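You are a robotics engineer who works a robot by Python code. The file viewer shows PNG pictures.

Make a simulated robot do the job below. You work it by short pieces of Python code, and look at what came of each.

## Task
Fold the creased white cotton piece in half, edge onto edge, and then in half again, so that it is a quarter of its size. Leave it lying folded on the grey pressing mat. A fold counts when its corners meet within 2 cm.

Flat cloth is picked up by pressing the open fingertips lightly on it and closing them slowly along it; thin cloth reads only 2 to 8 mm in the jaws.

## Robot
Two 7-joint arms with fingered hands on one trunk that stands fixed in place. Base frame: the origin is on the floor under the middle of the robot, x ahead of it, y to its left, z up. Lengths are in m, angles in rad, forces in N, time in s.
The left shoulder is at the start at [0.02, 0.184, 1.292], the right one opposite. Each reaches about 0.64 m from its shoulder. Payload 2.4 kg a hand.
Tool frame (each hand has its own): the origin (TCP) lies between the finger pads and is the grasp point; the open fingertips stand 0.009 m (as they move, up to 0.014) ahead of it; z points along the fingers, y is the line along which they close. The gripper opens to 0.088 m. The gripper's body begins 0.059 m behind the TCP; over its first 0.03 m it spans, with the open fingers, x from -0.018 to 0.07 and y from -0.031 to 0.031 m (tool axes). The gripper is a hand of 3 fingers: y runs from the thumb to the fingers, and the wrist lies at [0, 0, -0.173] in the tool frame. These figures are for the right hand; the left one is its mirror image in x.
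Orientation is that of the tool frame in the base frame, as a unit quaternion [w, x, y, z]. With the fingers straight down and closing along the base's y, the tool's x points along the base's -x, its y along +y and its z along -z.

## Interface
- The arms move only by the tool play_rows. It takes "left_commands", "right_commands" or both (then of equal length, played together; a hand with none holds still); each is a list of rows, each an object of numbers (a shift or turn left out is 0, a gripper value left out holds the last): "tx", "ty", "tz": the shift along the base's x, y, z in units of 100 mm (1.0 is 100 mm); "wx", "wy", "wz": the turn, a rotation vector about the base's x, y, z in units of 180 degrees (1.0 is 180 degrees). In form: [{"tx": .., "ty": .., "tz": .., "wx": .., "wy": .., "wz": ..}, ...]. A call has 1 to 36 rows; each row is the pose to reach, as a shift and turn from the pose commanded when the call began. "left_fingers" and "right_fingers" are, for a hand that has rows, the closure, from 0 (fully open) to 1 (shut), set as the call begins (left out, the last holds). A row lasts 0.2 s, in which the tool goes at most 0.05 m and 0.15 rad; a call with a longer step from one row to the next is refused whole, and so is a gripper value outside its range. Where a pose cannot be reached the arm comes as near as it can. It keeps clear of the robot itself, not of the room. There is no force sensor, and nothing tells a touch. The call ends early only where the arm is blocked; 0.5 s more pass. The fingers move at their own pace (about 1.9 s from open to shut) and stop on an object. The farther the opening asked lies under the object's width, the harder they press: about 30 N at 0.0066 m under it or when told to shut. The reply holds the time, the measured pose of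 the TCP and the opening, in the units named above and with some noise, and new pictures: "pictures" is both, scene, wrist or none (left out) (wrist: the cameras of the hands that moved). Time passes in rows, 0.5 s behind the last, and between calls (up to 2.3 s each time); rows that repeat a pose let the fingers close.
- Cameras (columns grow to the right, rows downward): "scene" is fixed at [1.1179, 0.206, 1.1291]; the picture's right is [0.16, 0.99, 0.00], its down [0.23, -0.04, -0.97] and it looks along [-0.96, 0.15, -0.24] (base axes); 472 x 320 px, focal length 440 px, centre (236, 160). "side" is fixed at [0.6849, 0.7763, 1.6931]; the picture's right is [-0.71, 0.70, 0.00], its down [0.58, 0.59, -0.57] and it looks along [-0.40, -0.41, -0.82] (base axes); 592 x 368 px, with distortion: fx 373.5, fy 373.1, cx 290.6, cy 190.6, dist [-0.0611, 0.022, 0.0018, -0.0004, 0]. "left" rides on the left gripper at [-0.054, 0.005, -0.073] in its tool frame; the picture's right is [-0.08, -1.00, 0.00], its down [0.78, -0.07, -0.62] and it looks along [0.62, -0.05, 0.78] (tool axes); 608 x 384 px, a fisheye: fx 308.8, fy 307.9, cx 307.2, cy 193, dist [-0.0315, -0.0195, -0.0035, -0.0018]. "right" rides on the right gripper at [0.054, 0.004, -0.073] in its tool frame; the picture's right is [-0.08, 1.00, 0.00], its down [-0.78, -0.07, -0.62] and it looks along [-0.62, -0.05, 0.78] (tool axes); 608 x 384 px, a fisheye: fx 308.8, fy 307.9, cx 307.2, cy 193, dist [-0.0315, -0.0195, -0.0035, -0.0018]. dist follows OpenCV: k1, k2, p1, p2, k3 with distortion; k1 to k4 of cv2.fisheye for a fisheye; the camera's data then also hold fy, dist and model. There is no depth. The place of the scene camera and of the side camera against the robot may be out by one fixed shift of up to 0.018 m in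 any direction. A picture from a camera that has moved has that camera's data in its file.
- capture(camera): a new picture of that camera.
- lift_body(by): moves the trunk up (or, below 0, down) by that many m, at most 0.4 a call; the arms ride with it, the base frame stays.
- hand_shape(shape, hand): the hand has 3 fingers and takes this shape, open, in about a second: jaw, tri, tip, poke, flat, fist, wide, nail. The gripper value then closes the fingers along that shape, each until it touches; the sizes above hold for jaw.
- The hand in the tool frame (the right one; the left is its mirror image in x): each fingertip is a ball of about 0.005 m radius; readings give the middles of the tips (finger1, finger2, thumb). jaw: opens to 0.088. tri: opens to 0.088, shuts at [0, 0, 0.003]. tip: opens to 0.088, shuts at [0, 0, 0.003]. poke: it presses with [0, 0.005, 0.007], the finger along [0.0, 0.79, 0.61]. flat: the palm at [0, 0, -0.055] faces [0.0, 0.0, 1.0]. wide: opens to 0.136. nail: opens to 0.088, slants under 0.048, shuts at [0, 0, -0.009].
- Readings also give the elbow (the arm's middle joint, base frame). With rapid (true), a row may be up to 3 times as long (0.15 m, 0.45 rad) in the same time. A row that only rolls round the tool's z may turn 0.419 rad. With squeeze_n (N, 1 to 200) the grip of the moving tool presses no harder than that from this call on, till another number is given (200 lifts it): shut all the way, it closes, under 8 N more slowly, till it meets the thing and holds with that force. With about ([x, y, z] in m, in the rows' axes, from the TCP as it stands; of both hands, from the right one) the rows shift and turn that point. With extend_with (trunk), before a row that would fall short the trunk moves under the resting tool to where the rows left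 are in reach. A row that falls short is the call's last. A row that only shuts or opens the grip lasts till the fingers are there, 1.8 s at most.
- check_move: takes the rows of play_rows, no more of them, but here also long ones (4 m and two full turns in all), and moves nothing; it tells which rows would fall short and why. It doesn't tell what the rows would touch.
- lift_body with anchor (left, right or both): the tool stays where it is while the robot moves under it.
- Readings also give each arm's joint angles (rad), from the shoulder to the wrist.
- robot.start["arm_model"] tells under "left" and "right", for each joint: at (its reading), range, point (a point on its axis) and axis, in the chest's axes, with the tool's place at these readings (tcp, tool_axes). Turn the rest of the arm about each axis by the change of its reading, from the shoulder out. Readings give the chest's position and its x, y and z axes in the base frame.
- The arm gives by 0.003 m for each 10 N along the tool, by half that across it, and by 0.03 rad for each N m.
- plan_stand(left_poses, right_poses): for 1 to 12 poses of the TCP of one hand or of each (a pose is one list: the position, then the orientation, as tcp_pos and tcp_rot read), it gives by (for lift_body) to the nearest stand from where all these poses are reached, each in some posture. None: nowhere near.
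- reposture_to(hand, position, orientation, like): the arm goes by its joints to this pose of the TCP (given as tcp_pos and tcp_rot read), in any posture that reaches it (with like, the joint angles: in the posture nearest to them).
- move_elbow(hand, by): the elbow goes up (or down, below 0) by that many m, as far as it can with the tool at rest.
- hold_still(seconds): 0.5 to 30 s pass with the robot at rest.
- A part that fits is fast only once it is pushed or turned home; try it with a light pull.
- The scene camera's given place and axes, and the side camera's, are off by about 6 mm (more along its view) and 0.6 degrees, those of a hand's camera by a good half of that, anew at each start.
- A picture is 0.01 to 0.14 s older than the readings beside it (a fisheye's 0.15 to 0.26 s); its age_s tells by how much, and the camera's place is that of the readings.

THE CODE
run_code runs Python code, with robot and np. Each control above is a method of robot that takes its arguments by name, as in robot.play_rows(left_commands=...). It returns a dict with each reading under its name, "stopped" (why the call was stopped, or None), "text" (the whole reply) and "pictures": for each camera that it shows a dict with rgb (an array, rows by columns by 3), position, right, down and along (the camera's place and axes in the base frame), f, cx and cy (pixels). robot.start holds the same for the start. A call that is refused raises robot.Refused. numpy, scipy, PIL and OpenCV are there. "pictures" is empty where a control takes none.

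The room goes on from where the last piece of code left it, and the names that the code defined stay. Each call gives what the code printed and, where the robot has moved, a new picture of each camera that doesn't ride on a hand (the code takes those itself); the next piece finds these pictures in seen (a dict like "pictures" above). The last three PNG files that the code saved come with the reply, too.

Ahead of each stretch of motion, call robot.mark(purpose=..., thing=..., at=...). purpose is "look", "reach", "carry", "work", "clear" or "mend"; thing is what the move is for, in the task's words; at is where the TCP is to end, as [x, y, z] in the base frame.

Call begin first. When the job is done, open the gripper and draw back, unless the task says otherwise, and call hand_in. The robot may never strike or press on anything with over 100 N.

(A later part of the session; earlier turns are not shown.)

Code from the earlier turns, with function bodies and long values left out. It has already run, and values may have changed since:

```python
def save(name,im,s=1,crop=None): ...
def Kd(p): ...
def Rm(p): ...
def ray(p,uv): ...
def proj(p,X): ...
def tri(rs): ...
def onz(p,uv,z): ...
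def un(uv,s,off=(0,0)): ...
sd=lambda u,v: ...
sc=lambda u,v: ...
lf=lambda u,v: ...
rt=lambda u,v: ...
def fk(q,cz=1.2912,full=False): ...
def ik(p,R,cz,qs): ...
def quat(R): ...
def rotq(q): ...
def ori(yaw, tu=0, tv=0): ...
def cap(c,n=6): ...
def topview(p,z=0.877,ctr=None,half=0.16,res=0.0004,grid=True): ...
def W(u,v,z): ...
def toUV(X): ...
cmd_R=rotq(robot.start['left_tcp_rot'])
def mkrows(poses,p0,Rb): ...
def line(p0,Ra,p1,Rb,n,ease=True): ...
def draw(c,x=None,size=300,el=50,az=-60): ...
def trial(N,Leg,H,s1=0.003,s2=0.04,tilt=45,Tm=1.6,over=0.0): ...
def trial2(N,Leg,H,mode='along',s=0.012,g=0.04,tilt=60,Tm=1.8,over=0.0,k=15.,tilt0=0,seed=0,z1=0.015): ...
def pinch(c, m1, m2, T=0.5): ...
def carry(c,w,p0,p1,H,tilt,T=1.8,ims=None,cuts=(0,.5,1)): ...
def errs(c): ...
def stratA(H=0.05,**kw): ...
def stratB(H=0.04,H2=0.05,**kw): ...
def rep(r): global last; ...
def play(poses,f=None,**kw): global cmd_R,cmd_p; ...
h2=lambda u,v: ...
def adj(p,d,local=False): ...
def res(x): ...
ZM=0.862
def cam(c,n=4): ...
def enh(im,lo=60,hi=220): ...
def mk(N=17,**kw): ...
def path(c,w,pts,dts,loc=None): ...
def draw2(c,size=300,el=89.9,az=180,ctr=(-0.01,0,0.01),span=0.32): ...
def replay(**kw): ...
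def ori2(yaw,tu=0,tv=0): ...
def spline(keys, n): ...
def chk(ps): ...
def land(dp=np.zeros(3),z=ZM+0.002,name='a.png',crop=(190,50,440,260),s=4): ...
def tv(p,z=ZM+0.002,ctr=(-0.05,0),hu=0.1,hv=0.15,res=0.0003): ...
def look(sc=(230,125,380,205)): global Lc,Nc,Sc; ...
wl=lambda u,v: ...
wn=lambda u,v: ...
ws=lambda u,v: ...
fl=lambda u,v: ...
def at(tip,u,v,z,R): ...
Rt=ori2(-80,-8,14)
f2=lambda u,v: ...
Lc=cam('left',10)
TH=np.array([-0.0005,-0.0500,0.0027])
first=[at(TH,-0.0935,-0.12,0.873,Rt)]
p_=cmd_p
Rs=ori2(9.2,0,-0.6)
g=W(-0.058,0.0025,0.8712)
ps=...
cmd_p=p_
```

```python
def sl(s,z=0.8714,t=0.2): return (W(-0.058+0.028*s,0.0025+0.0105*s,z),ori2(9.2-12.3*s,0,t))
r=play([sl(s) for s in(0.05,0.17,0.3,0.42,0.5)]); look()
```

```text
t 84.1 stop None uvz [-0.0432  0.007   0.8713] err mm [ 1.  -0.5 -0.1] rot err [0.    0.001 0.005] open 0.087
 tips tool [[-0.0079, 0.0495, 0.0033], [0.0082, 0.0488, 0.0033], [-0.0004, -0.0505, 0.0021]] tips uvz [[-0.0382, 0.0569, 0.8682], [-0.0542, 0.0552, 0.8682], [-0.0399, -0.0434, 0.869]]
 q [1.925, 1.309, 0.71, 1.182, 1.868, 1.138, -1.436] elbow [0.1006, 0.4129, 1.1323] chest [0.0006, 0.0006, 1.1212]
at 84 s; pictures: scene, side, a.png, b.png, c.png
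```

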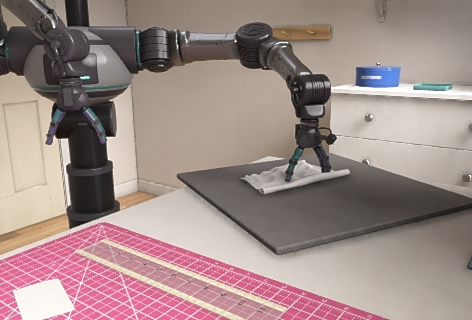

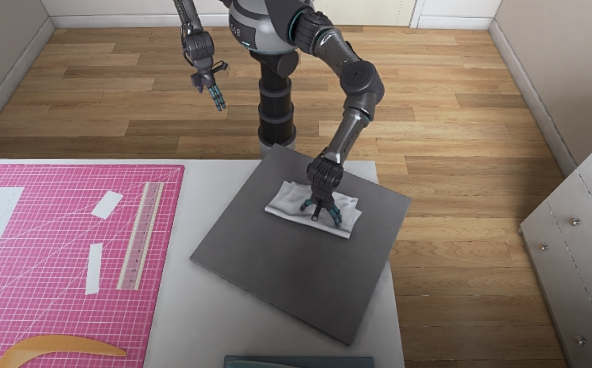

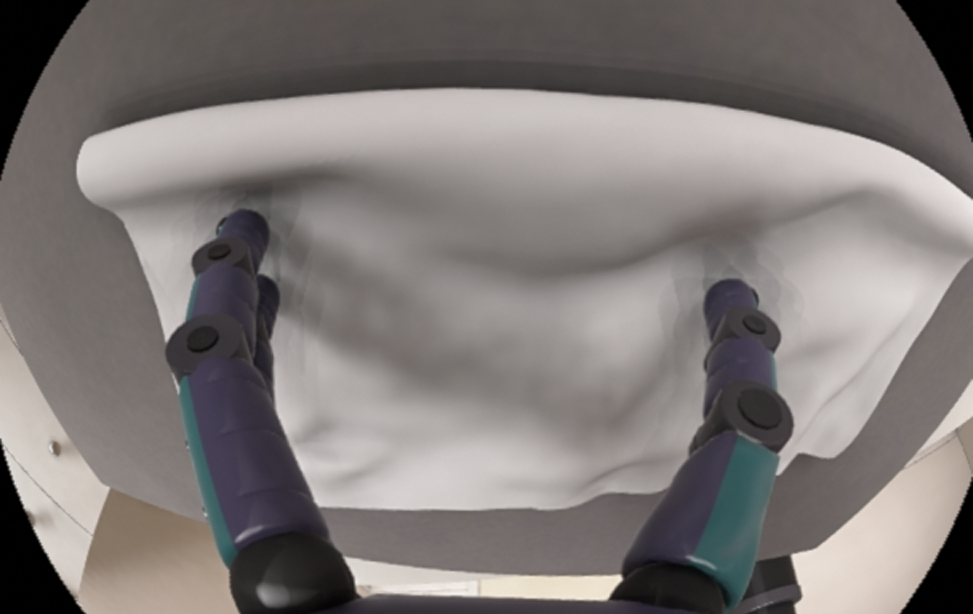

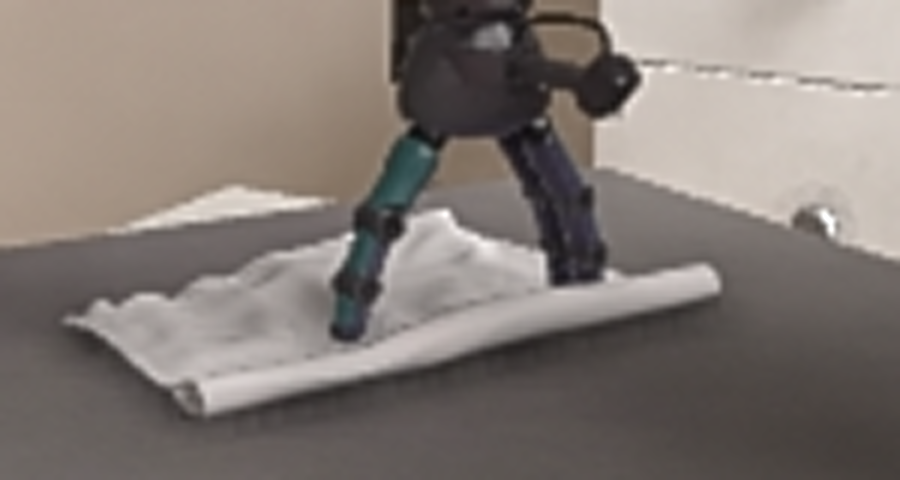

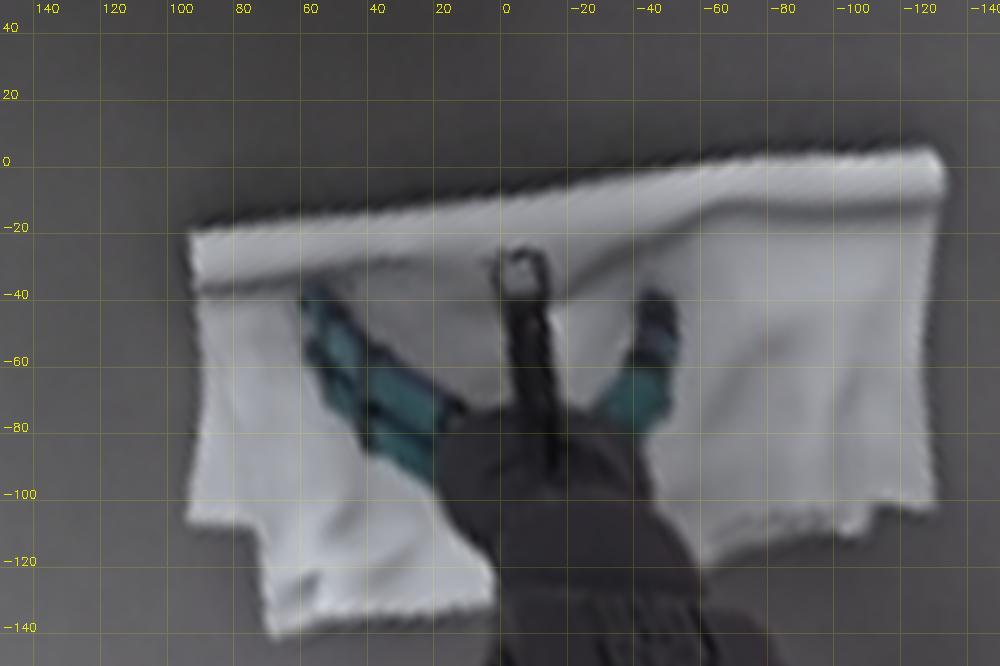

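```python
def sl(s,z=0.8706,t=-0.5): return (W(-0.044+0.0225*s,0.0077+0.0068*s,z),ori2(3.05-10.6*s,0,t))
r=play([sl(s) for s in(0.0,0.12,0.28,0.44,0.58,0.68)]); look()
```

```text
t 85.6 stop None uvz [-0.0295  0.0125  0.8722] err mm [-0.8 -0.   1.6] rot err [ 0.     0.005 -0.001] open 0.087
 tips tool [[-0.0084, 0.0488, 0.0034], [0.0082, 0.0488, 0.0033], [-0.0004, -0.0505, 0.0021]] tips uvz [[-0.0175, 0.0606, 0.8684], [-0.0341, 0.0618, 0.8686], [-0.0328, -0.0379, 0.8705]]
 q [1.82, 1.22, 0.749, 1.007, 1.993, 1.143, -1.679] elbow [0.1227, 0.4007, 1.1261] chest [0.0006, 0.0005, 1.1212]
at 86 s; pictures: scene, side, a.png, b.png, c.png
```

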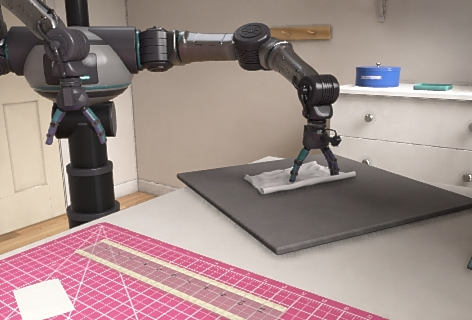

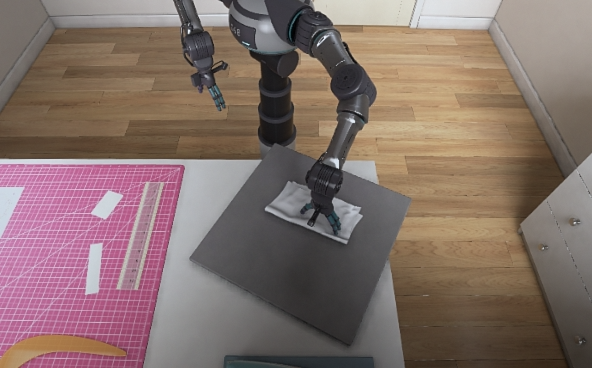

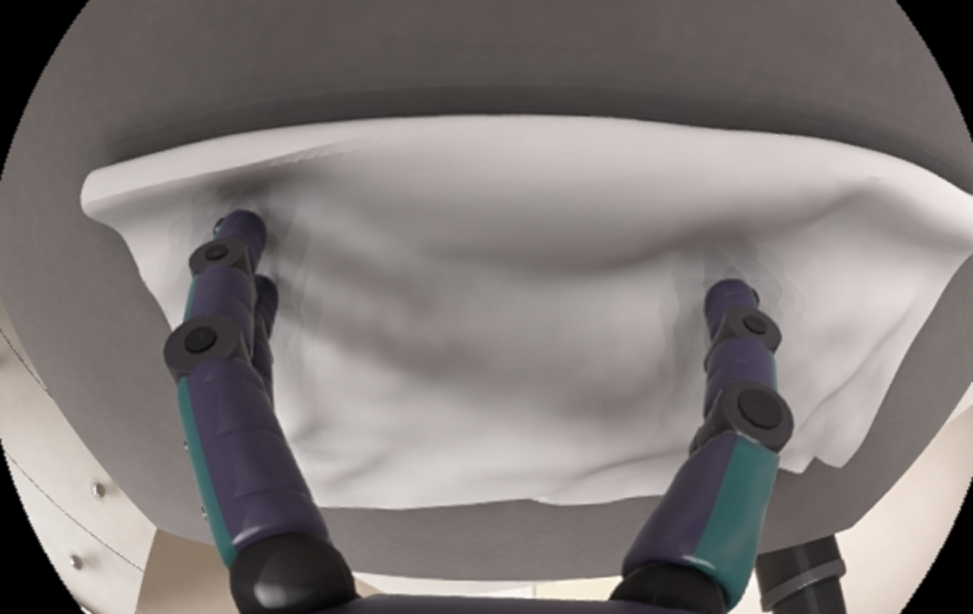

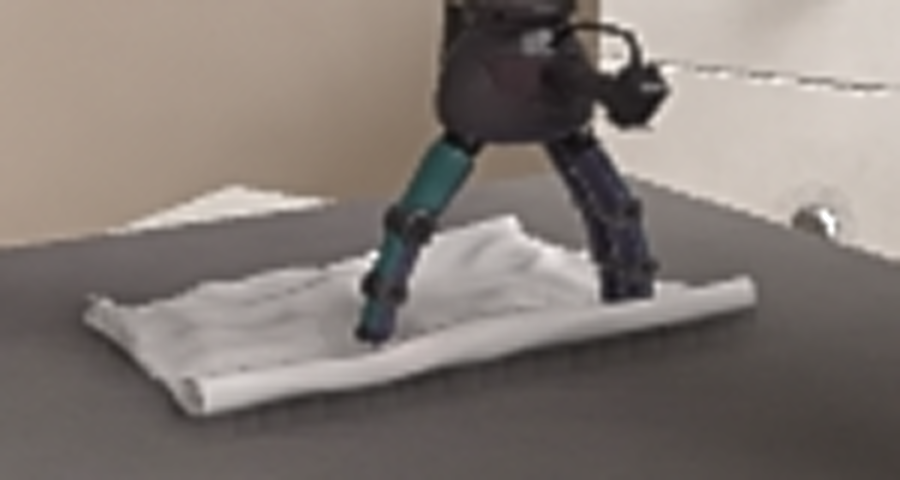

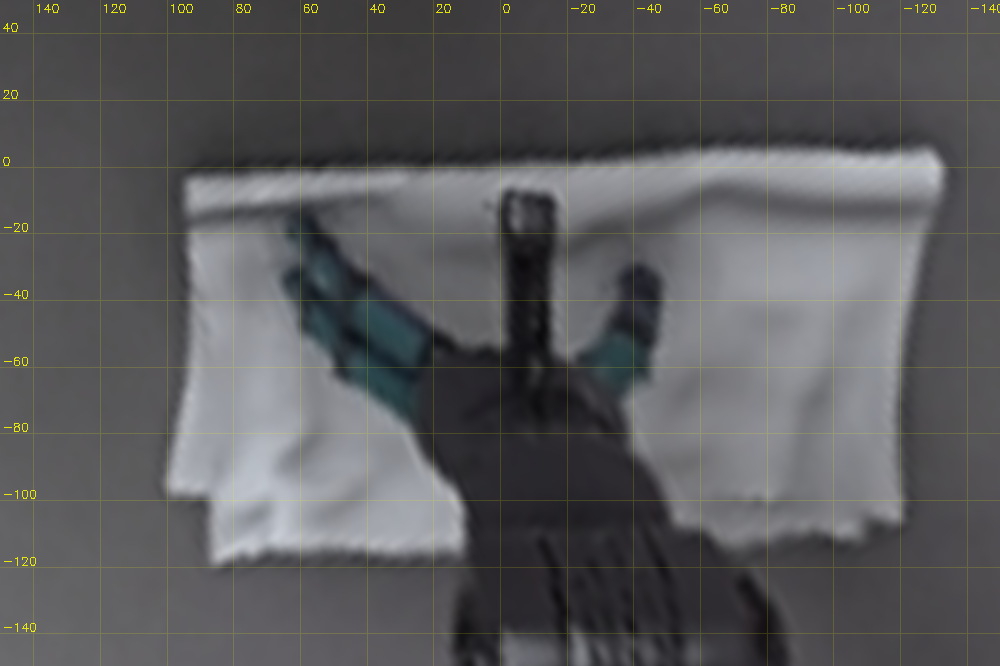

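```python
def sl(s,z=0.8712,t=-0.3): return (W(-0.0287+0.011*s,0.0123+0.005*s,z),ori2(-4.16-5.2*s,0,t))
r=play([sl(s) for s in(0.1,0.35,0.62,0.85,1)]); look()
```

```text
t 86.9 stop None uvz [-0.0176  0.0175  0.8717] err mm [0.1 0.2 0.5] rot err [0.003 0.001 0.005] open 0.087
 tips tool [[-0.0084, 0.0488, 0.0034], [0.0082, 0.0488, 0.0033], [-0.0004, -0.0505, 0.0021]] tips uvz [[-0.0016, 0.0643, 0.8682], [-0.018, 0.0669, 0.8683], [-0.0251, -0.0325, 0.8697]]
 q [1.745, 1.161, 0.782, 0.878, 2.059, 1.154, -1.836] elbow [0.1361, 0.3937, 1.1236] chest [0.0006, 0.0005, 1.1212]
at 87 s; pictures: scene, side, a.png, b.png, c.png
```

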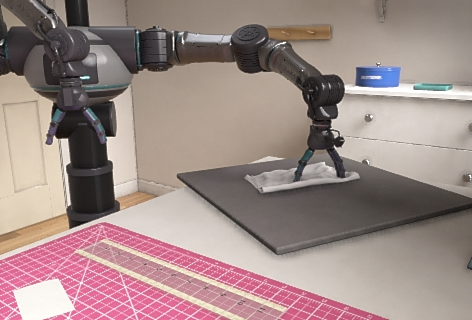

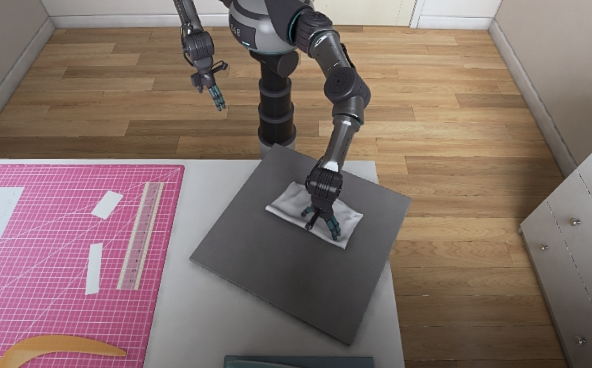

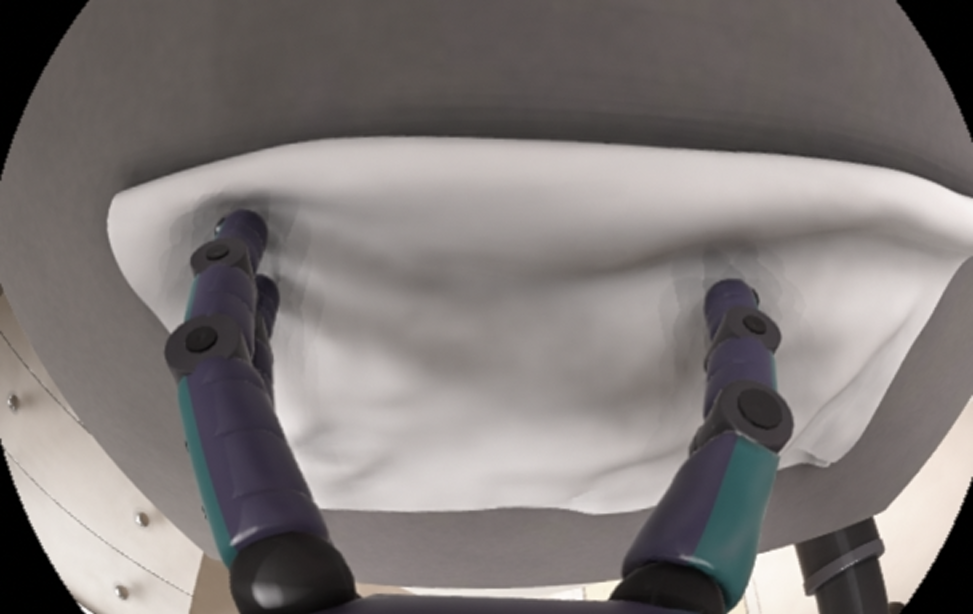

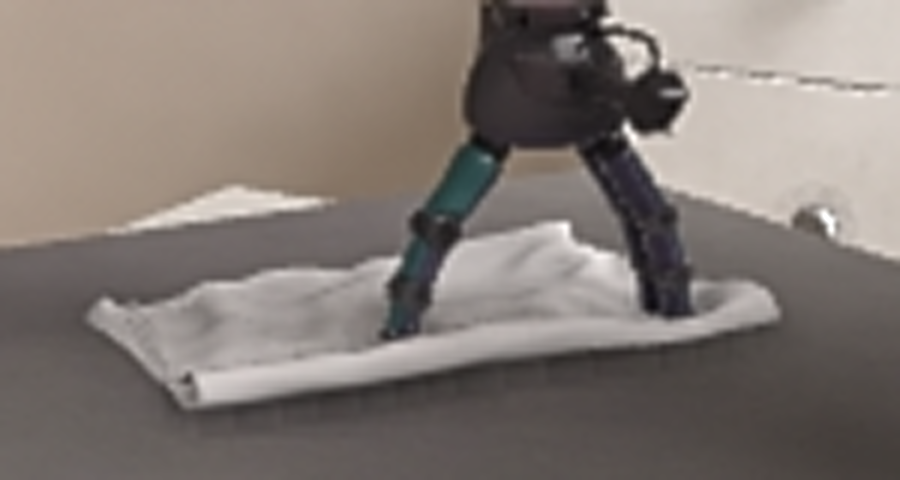

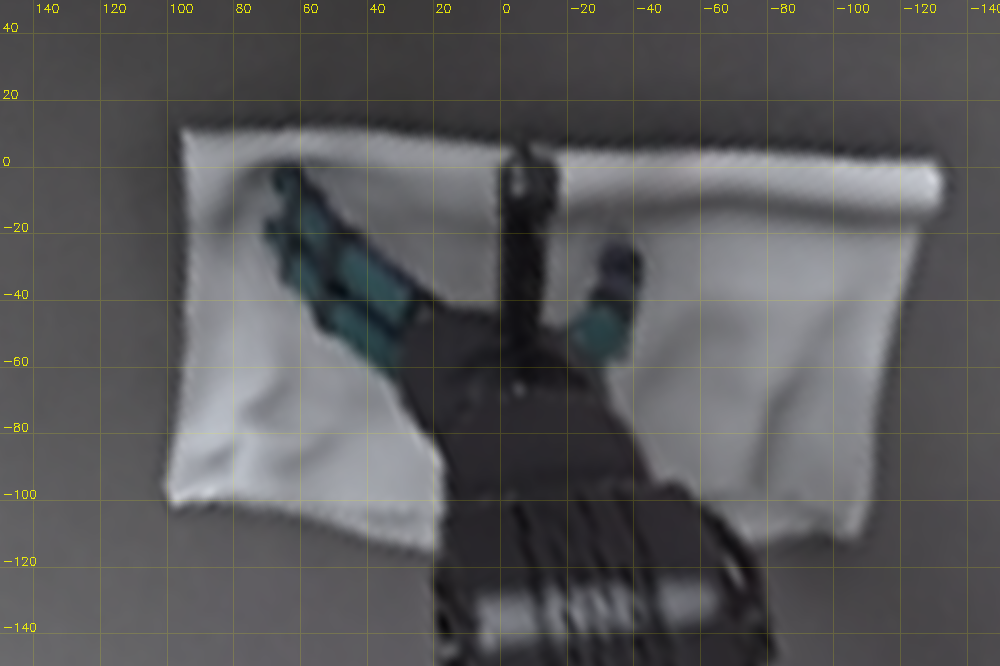

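```python
first=[(cmd_p+[0,0,0.007],cmd_R)]
p_=cmd_p; cmd_p=first[0][0]
Rg=ori2(87,5,0)
ps=first+spline([(W(-0.022,0.022,0.905),ori2(0,1)),(W(-0.036,0.055,0.922),ori2(45,3)),(W(-0.044,0.08,0.905),Rg)],17); cmd_p=p_
fold=[(W(-0.044,0.083,0.868),Rg),(W(-0.046,0.05,0.915),ori2(87,15)),(W(-0.049,-0.005,0.945),ori2(87,32)),(W(-0.052,-0.06,0.915),ori2(87,50)),(W(-0.054,-0.10,0.882),ori2(87,65))]
if chk(ps+fold):
    robot.mark(purpose='reach',thing='white cotton piece',at=[float(x) for x in W(-0.044,0.083,0.87)])
    r=play(ps,f=0.68); look()
```

```text
every row is in reach
left fingertips at the last pose, as now bent (base frame): [[0.266, 0.372, 0.888], [0.268, 0.365, 0.874], [0.363, 0.393, 0.882]]
t 91.2 stop None uvz [-0.0437  0.0802  0.9055] err mm [0.3 0.3 0.5] rot err [-0.003 -0.002 -0.003] open 0.028
 tips tool [[-0.008, 0.019, 0.0032], [0.0075, 0.0187, 0.0027], [-0.0005, -0.0199, 0.0035]] tips uvz [[-0.0622, 0.0895, 0.903], [-0.0627, 0.074, 0.9022], [-0.0237, 0.0799, 0.9021]]
 q [2.002, 1.3, 0.644, 0.899, 1.904, 1.234, -0.237] elbow [0.0983, 0.4105, 1.1367] chest [0.0007, 0.0006, 1.1212]
at 91 s; pictures: scene, side, a.png, b.png, c.png
```

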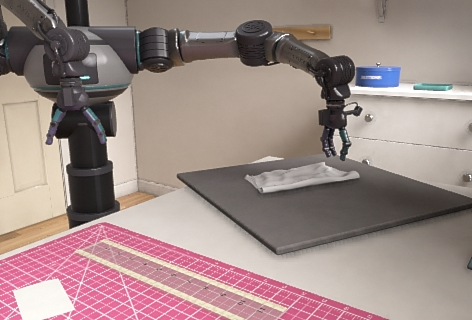

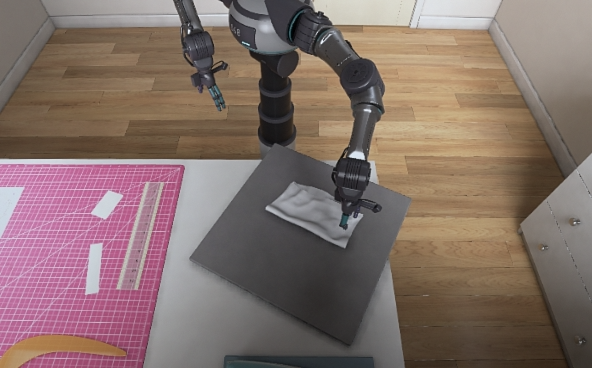

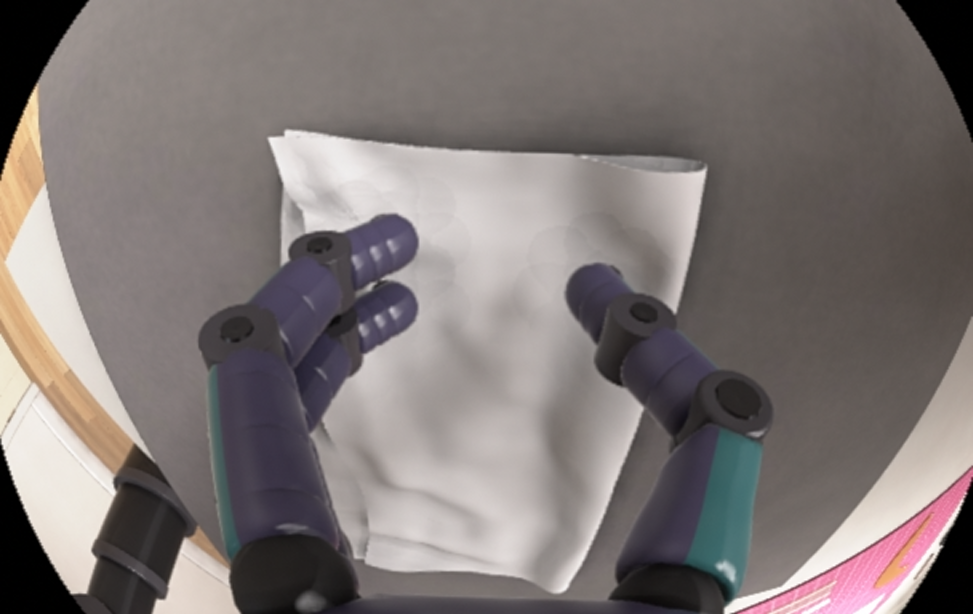

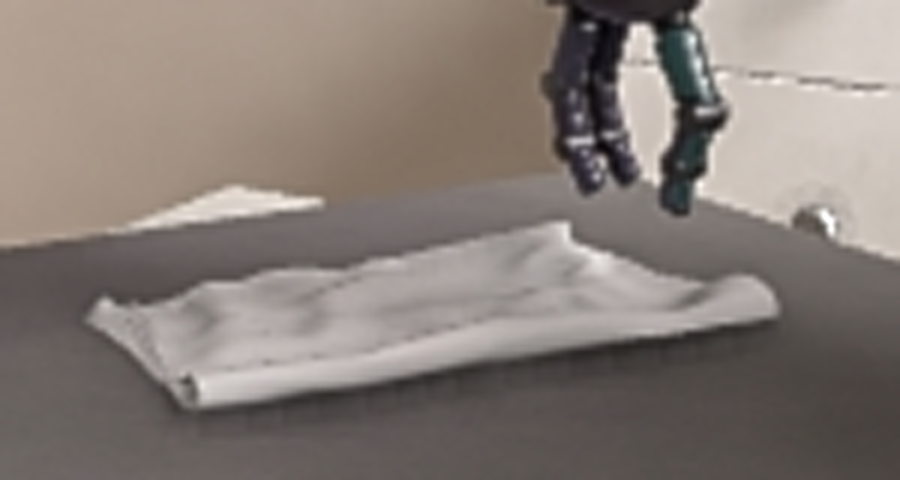

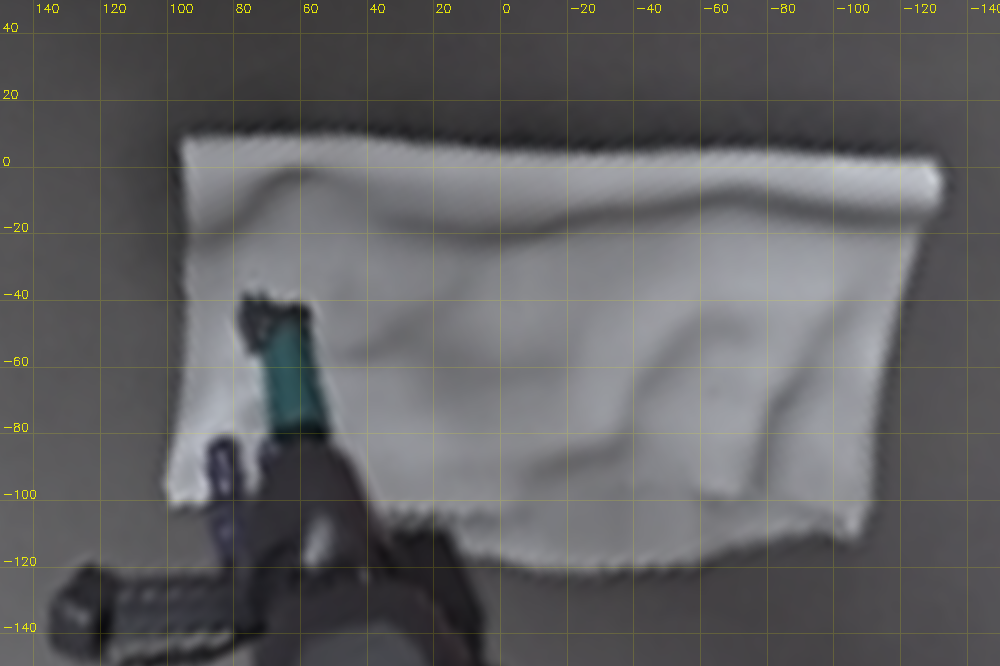

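```python
Lc=cam('left',10);Nc=cam('scene',10);Sc=cam('side',10)
for n,uv in {'B':(286,130),'C':(268,137),'edge1':(400,146),'edge2':(500,152),'edge3':(580,155),'FL':(703,162)}.items(): print(n,toUV(onz(Lc,un(uv,1.6),ZM+0.002)))
land(crop=(150,60,460,260),s=3.5)
save('b.png',enh(Lc['rgb'],70,230)[290:384,190:380],6); save('c.png',enh(Sc['rgb'],60,210),12,(260,172,330,235))
```

```text
B [-0.0973  0.103   0.864 ]
C [-0.1028  0.1016  0.864 ]
edge1 [-0.067   0.0972  0.864 ]
edge2 [-0.0421  0.0959  0.864 ]
edge3 [-0.022   0.0963  0.864 ]
FL [0.012  0.0979 0.864 ]
at 91 s; pictures: a.png, b.png, c.png
```

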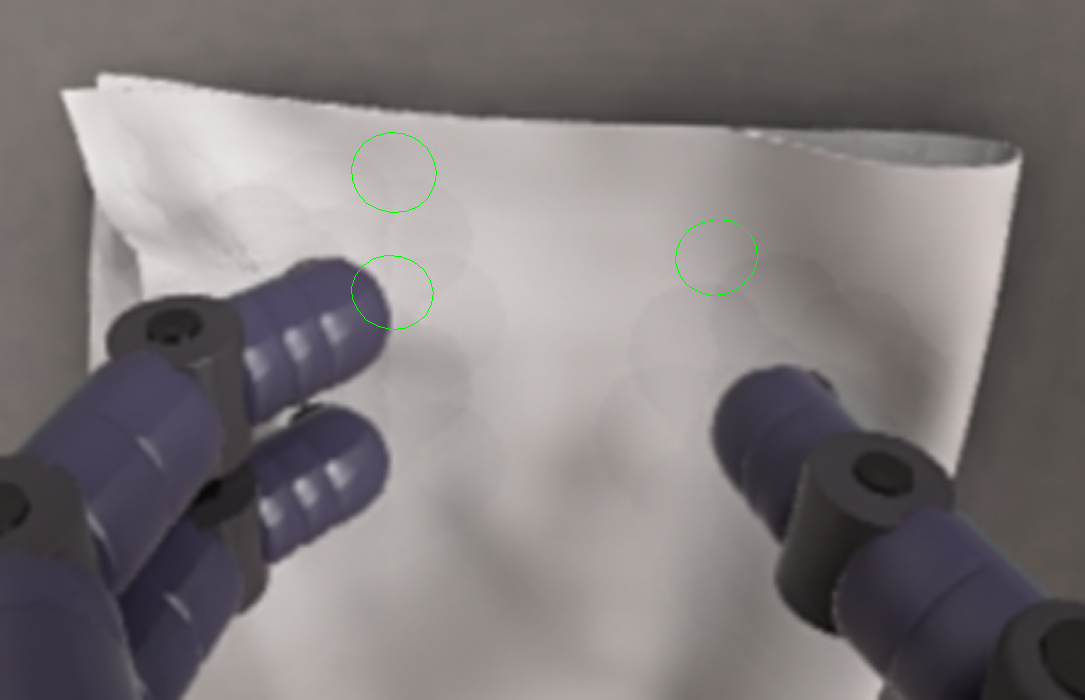

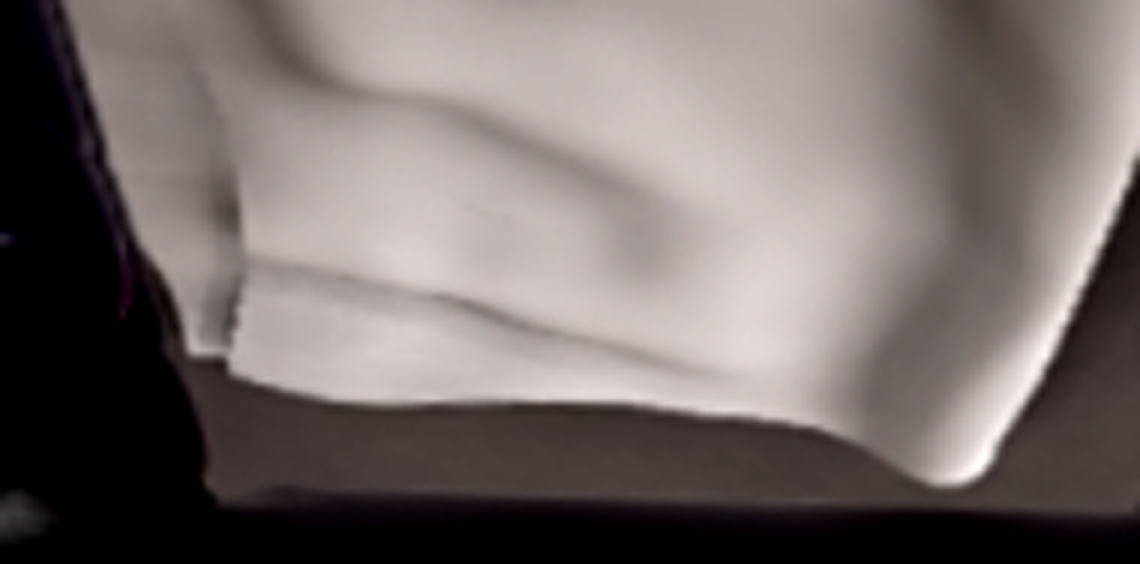

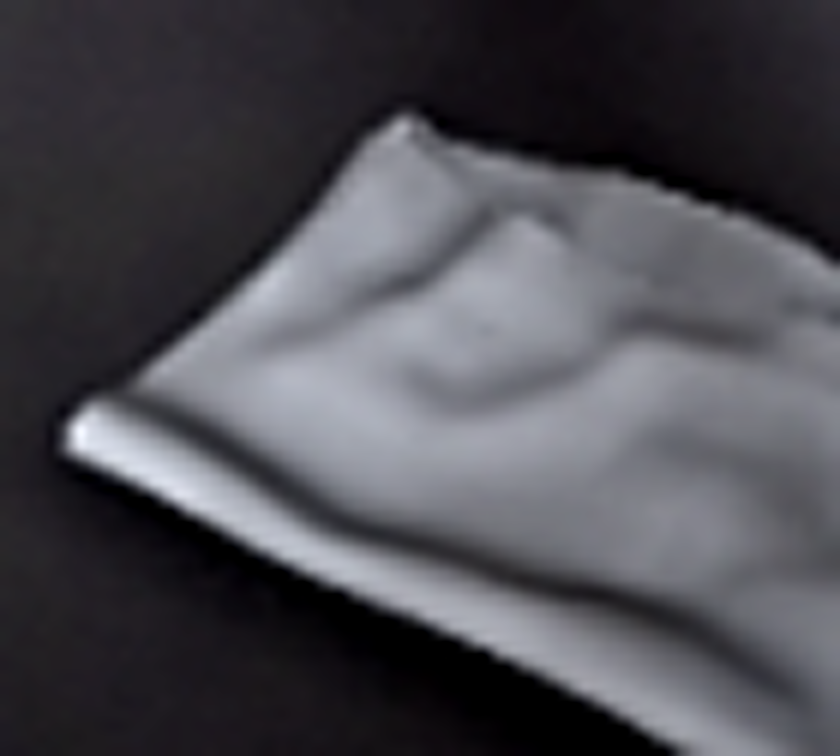

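```python
Rg=ori2(87,4,0.3)
ps=[(W(-0.046,0.082,0.893),Rg),(W(-0.0475,0.083,0.88),Rg),(W(-0.0475,0.083,0.872),Rg),(W(-0.0475,0.083,0.8675),Rg)]
r=play(ps)
robot.mark(purpose='work',thing='white cotton piece',at=[float(x) for x in W(-0.056,-0.10,0.882)])
r=play([(cmd_p.copy(),cmd_R)]*7,f=1.0,squeeze_n=7); look()
```

```text
t 92.3 stop None uvz [-0.0475  0.0837  0.872 ] err mm [-0.2  0.7  4.5] rot err [ 0.003  0.002 -0.001] open 0.0296
 tips tool [[-0.008, 0.019, 0.0032], [0.0081, 0.0199, 0.003], [-0.0005, -0.0203, 0.0018]] tips uvz [[-0.066, 0.093, 0.8695], [-0.0678, 0.077, 0.8685], [-0.0272, 0.0833, 0.8701]]
 q [1.784, 1.251, 0.674, 0.794, 2.07, 1.131, -0.326] elbow [0.1148, 0.4073, 1.1215] chest [-0.0017, -0.0009, 1.1218]
t 94.2 stop None uvz [-0.0476  0.0834  0.8723] err mm [-0.2  0.3  4.8] rot err [ 0.001  0.002 -0.001] open 0.0063
 tips tool [[-0.0091, -0.0007, 0.0046], [0.008, 0.0155, 0.003], [-0.0008, -0.0099, 0.0019]] tips uvz [[-0.0464, 0.0927, 0.8684], [-0.0635, 0.0764, 0.8688], [-0.0377, 0.0838, 0.8704]]
 q [1.785, 1.251, 0.674, 0.794, 2.07, 1.134, -0.326] elbow [0.1148, 0.4073, 1.1215] chest [-0.0019, -0.0011, 1.1216]
at 94 s; pictures: scene, side, a.png, b.png, c.png
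```

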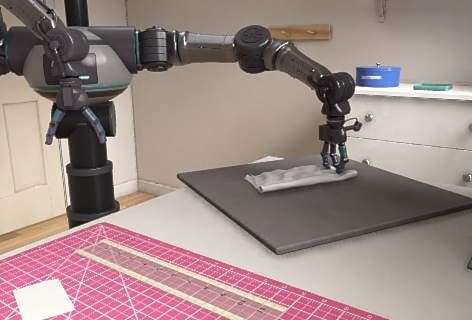

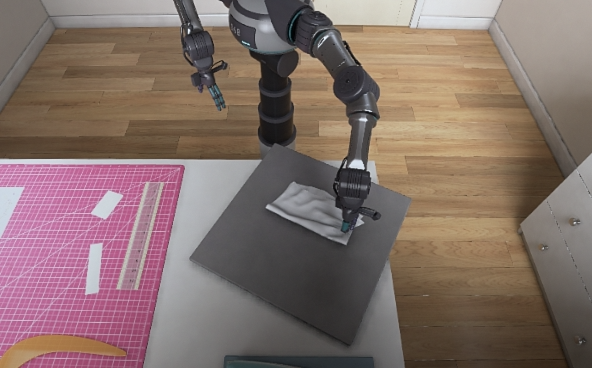

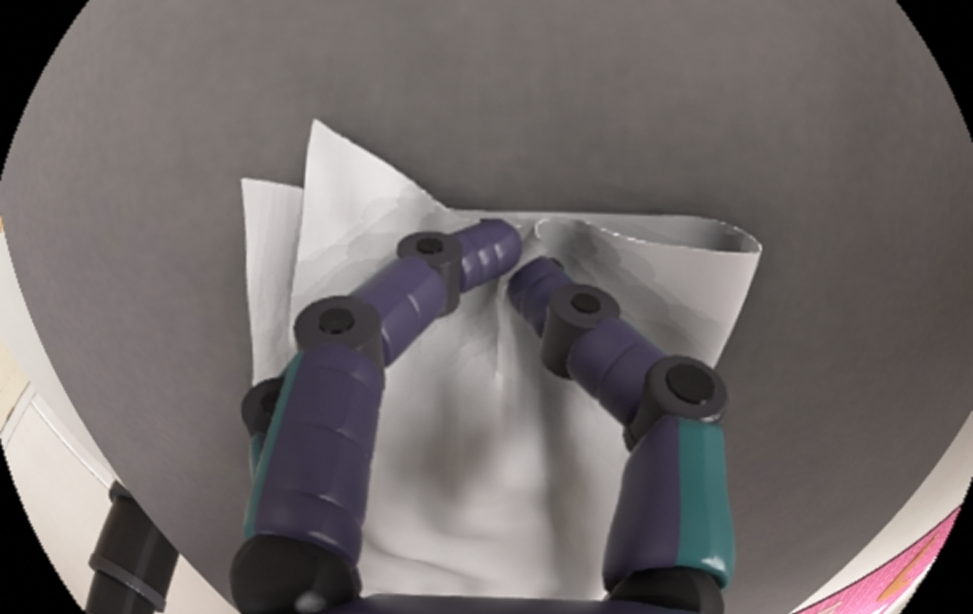

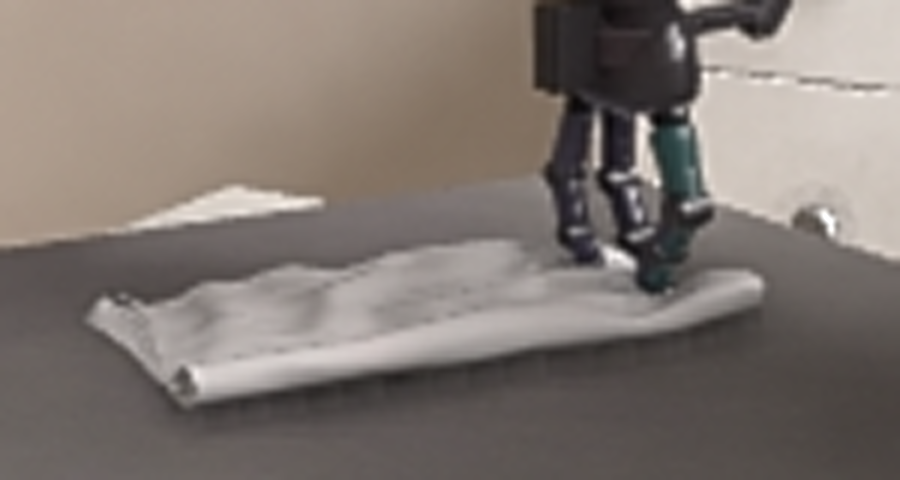

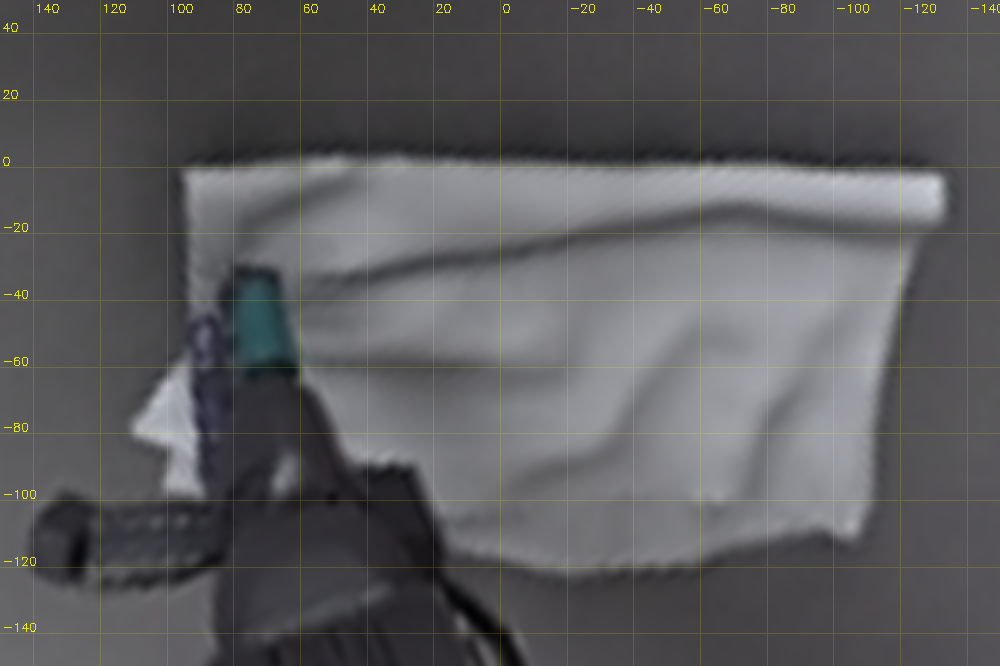

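```python
Rn=ori2(87,4,4.5); f2t=np.array(last['left_fingertips'][1]); F=cmd_p+cmd_R@f2t+[0,0,-0.001]
r=play([(F-Rn@f2t,Rn)]*2)
r=play([(cmd_p.copy(),cmd_R)]*4,f=1.0,squeeze_n=25); look()
```

```text
t 94.9 stop None uvz [-0.0466  0.0837  0.8711] err mm [0.4 0.9 5.7] rot err [ 0.004 -0.004 -0.001] open 0.0046
 tips tool [[-0.0079, -0.0002, 0.0021], [0.0073, 0.0078, 0.0005], [0.0001, -0.0056, 0.0009]] tips uvz [[-0.0461, 0.0917, 0.8696], [-0.0549, 0.0769, 0.8706], [-0.0411, 0.0834, 0.8698]]
 q [1.651, 1.15, 0.702, 0.611, 2.182, 1.216, -0.41] elbow [0.1336, 0.3918, 1.1106] chest [-0.0018, -0.0011, 1.1217]
t 95.8 stop None uvz [-0.0469  0.0835  0.8695] err mm [0.2 0.6 4.1] rot err [ 0.003 -0.002 -0.001] open 0.0037
 tips tool [[-0.0082, -0.0018, 0.0022], [0.0083, 0.0017, -0.0006], [0.0006, -0.0031, 0.0003]] tips uvz [[-0.0448, 0.0917, 0.8678], [-0.0491, 0.0752, 0.8696], [-0.0439, 0.0827, 0.8689]]
 q [1.648, 1.15, 0.702, 0.611, 2.182, 1.215, -0.41] elbow [0.1336, 0.3918, 1.1106] chest [-0.0016, -0.0009, 1.1217]
at 96 s; pictures: scene, side, a.png, b.png, c.png
```

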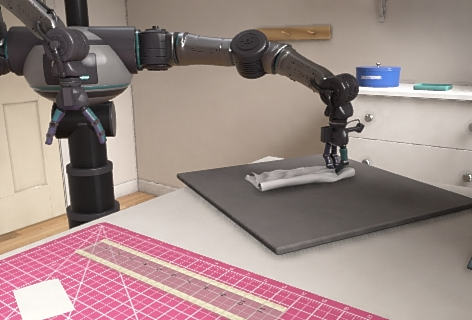

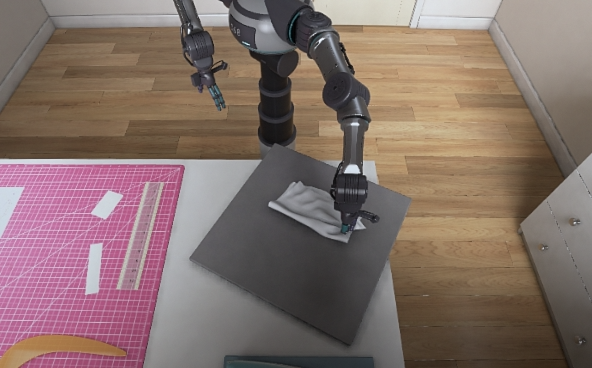

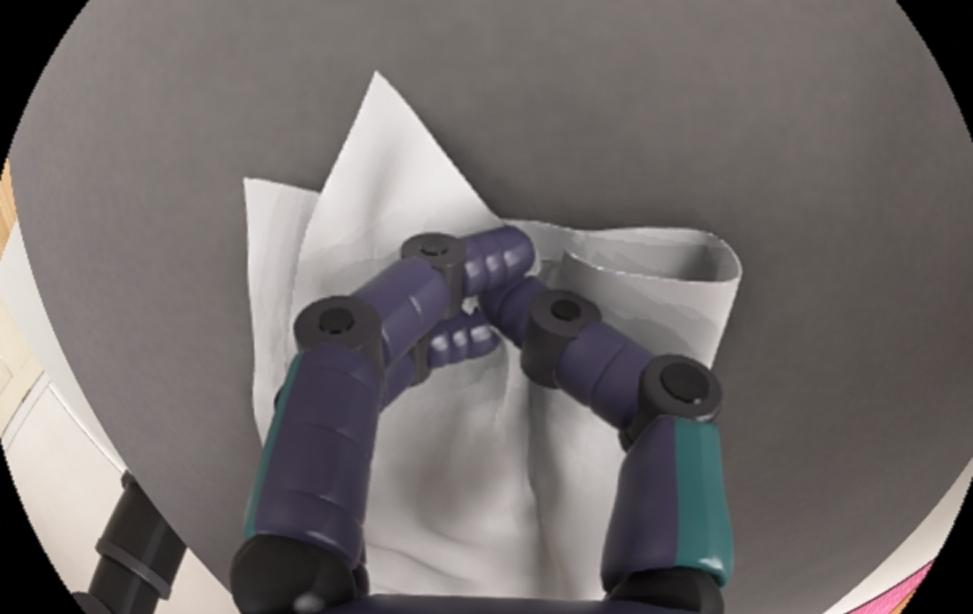

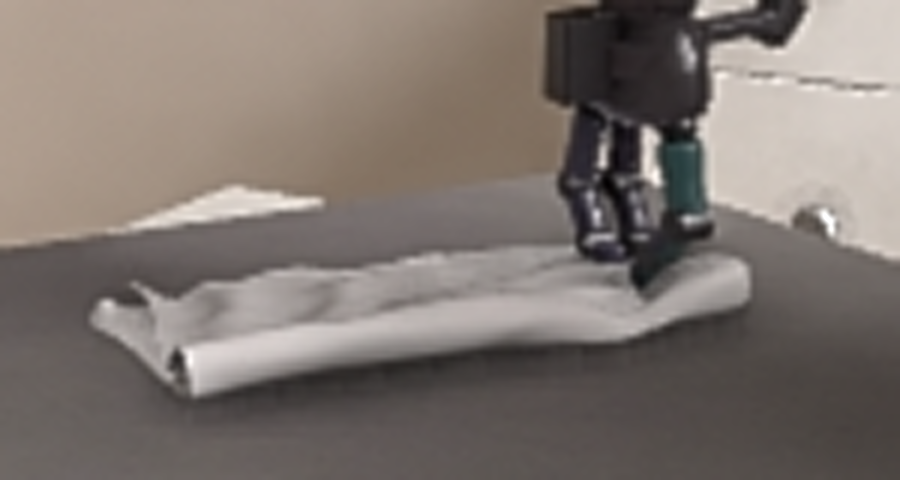

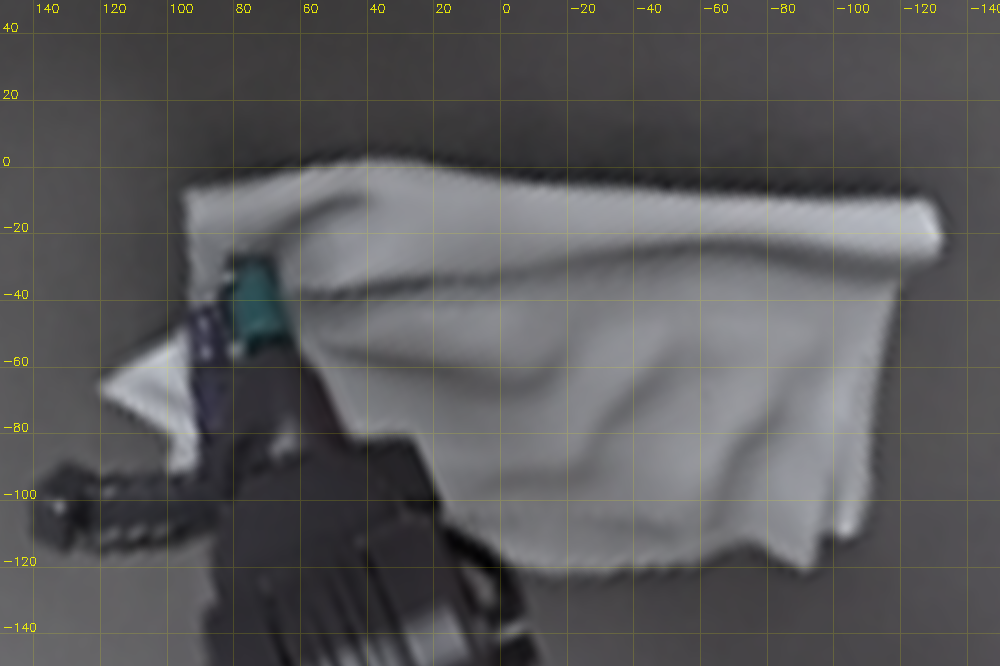

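```python
R1=ori2(87,4,1.5); g=W(-0.047,0.083,0.8678)
ps=[(W(-0.047,0.083,0.8665),ori2(87,4,3))]+[(g,R1)]*5+[(g+[0,0,0.008],R1),(g+[0,0,0.022],ori2(87,5,0)),(W(-0.047,0.083,0.905),ori2(87,5,0))]
robot.mark(purpose='mend',thing='white cotton piece',at=[float(x) for x in ps[-1][0]])
r=play(ps,f=0.66,squeeze_n=200); look()
```

```text
t 98.1 stop None uvz [-0.0464  0.083   0.9051] err mm [0.6 0.2 0.1] rot err [-0.003  0.001 -0.001] open 0.0073
 tips tool [[-0.0089, 0.0094, 0.0024], [0.0076, 0.0044, 0.0027], [-0.0003, -0.0047, 0.0017]] tips uvz [[-0.0553, 0.0925, 0.9035], [-0.0511, 0.0759, 0.9018], [-0.0416, 0.0832, 0.9034]]
 q [2.012, 1.306, 0.632, 0.895, 1.906, 1.237, -0.246] elbow [0.098, 0.4116, 1.1369] chest [-0.0001, 0.0, 1.1226]
at 99 s; pictures: scene, side, a.png, b.png, c.png
```

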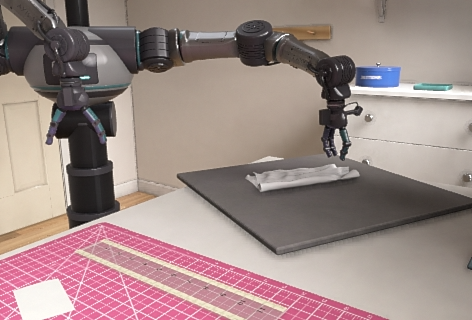

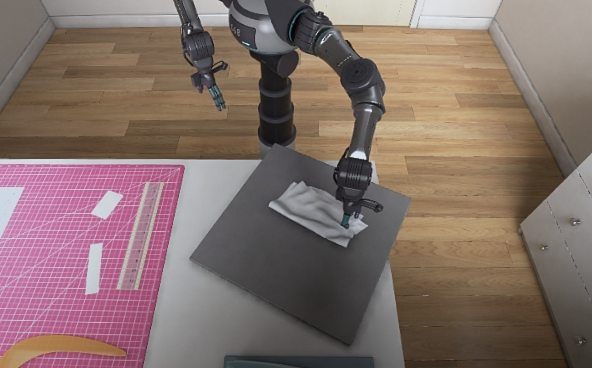

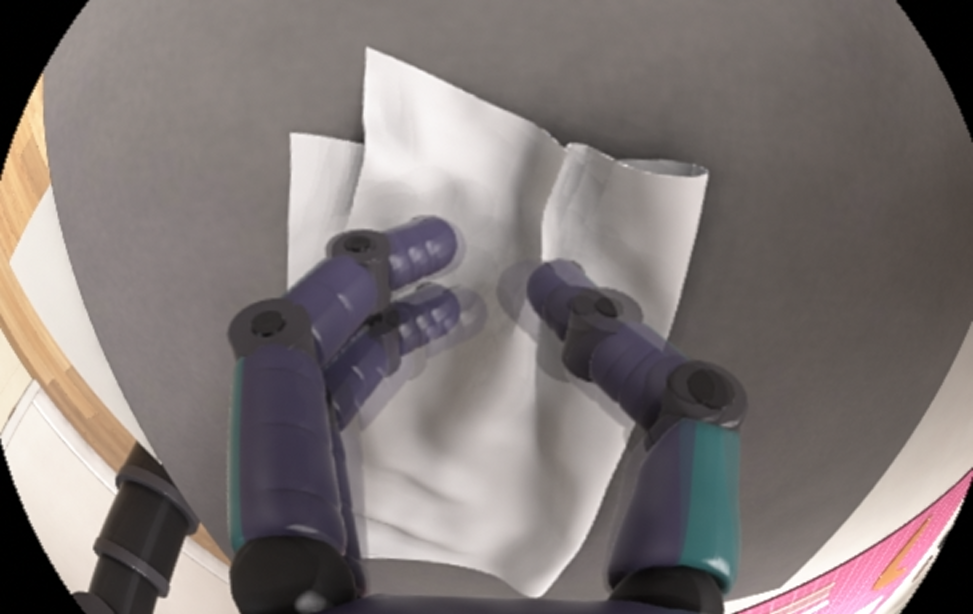

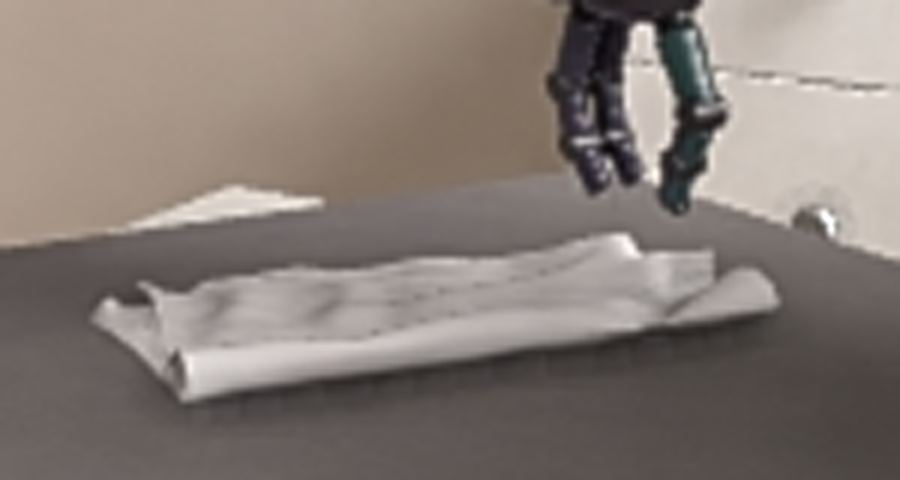

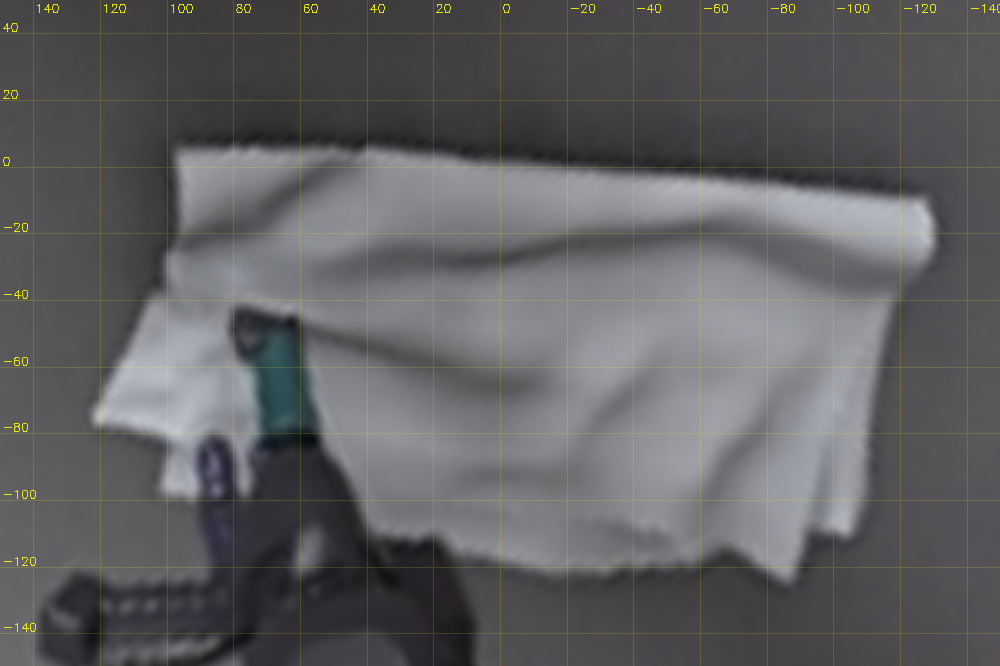

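```python
Lc=cam('left',10);Nc=cam('scene',10);Sc=cam('side',10)
save('a.png',Lc['rgb'],2.5,(130,0,480,384)); save('b.png',enh(Nc['rgb'],50,220),10,(238,150,370,198)); save('c.png',tv(Lc))
X,e=tri([ray(Nc,un((140,283),6,(230,125))),ray(Sc,proj(Sc,W(-0.124,-0.088,ZM+0.002))[0])]); print('D',toUV(X),e)
```

```text
D [-0.1165 -0.0837  0.8725] [0.0021, 0.0021]
at 99 s; pictures: a.png, b.png, c.png
```

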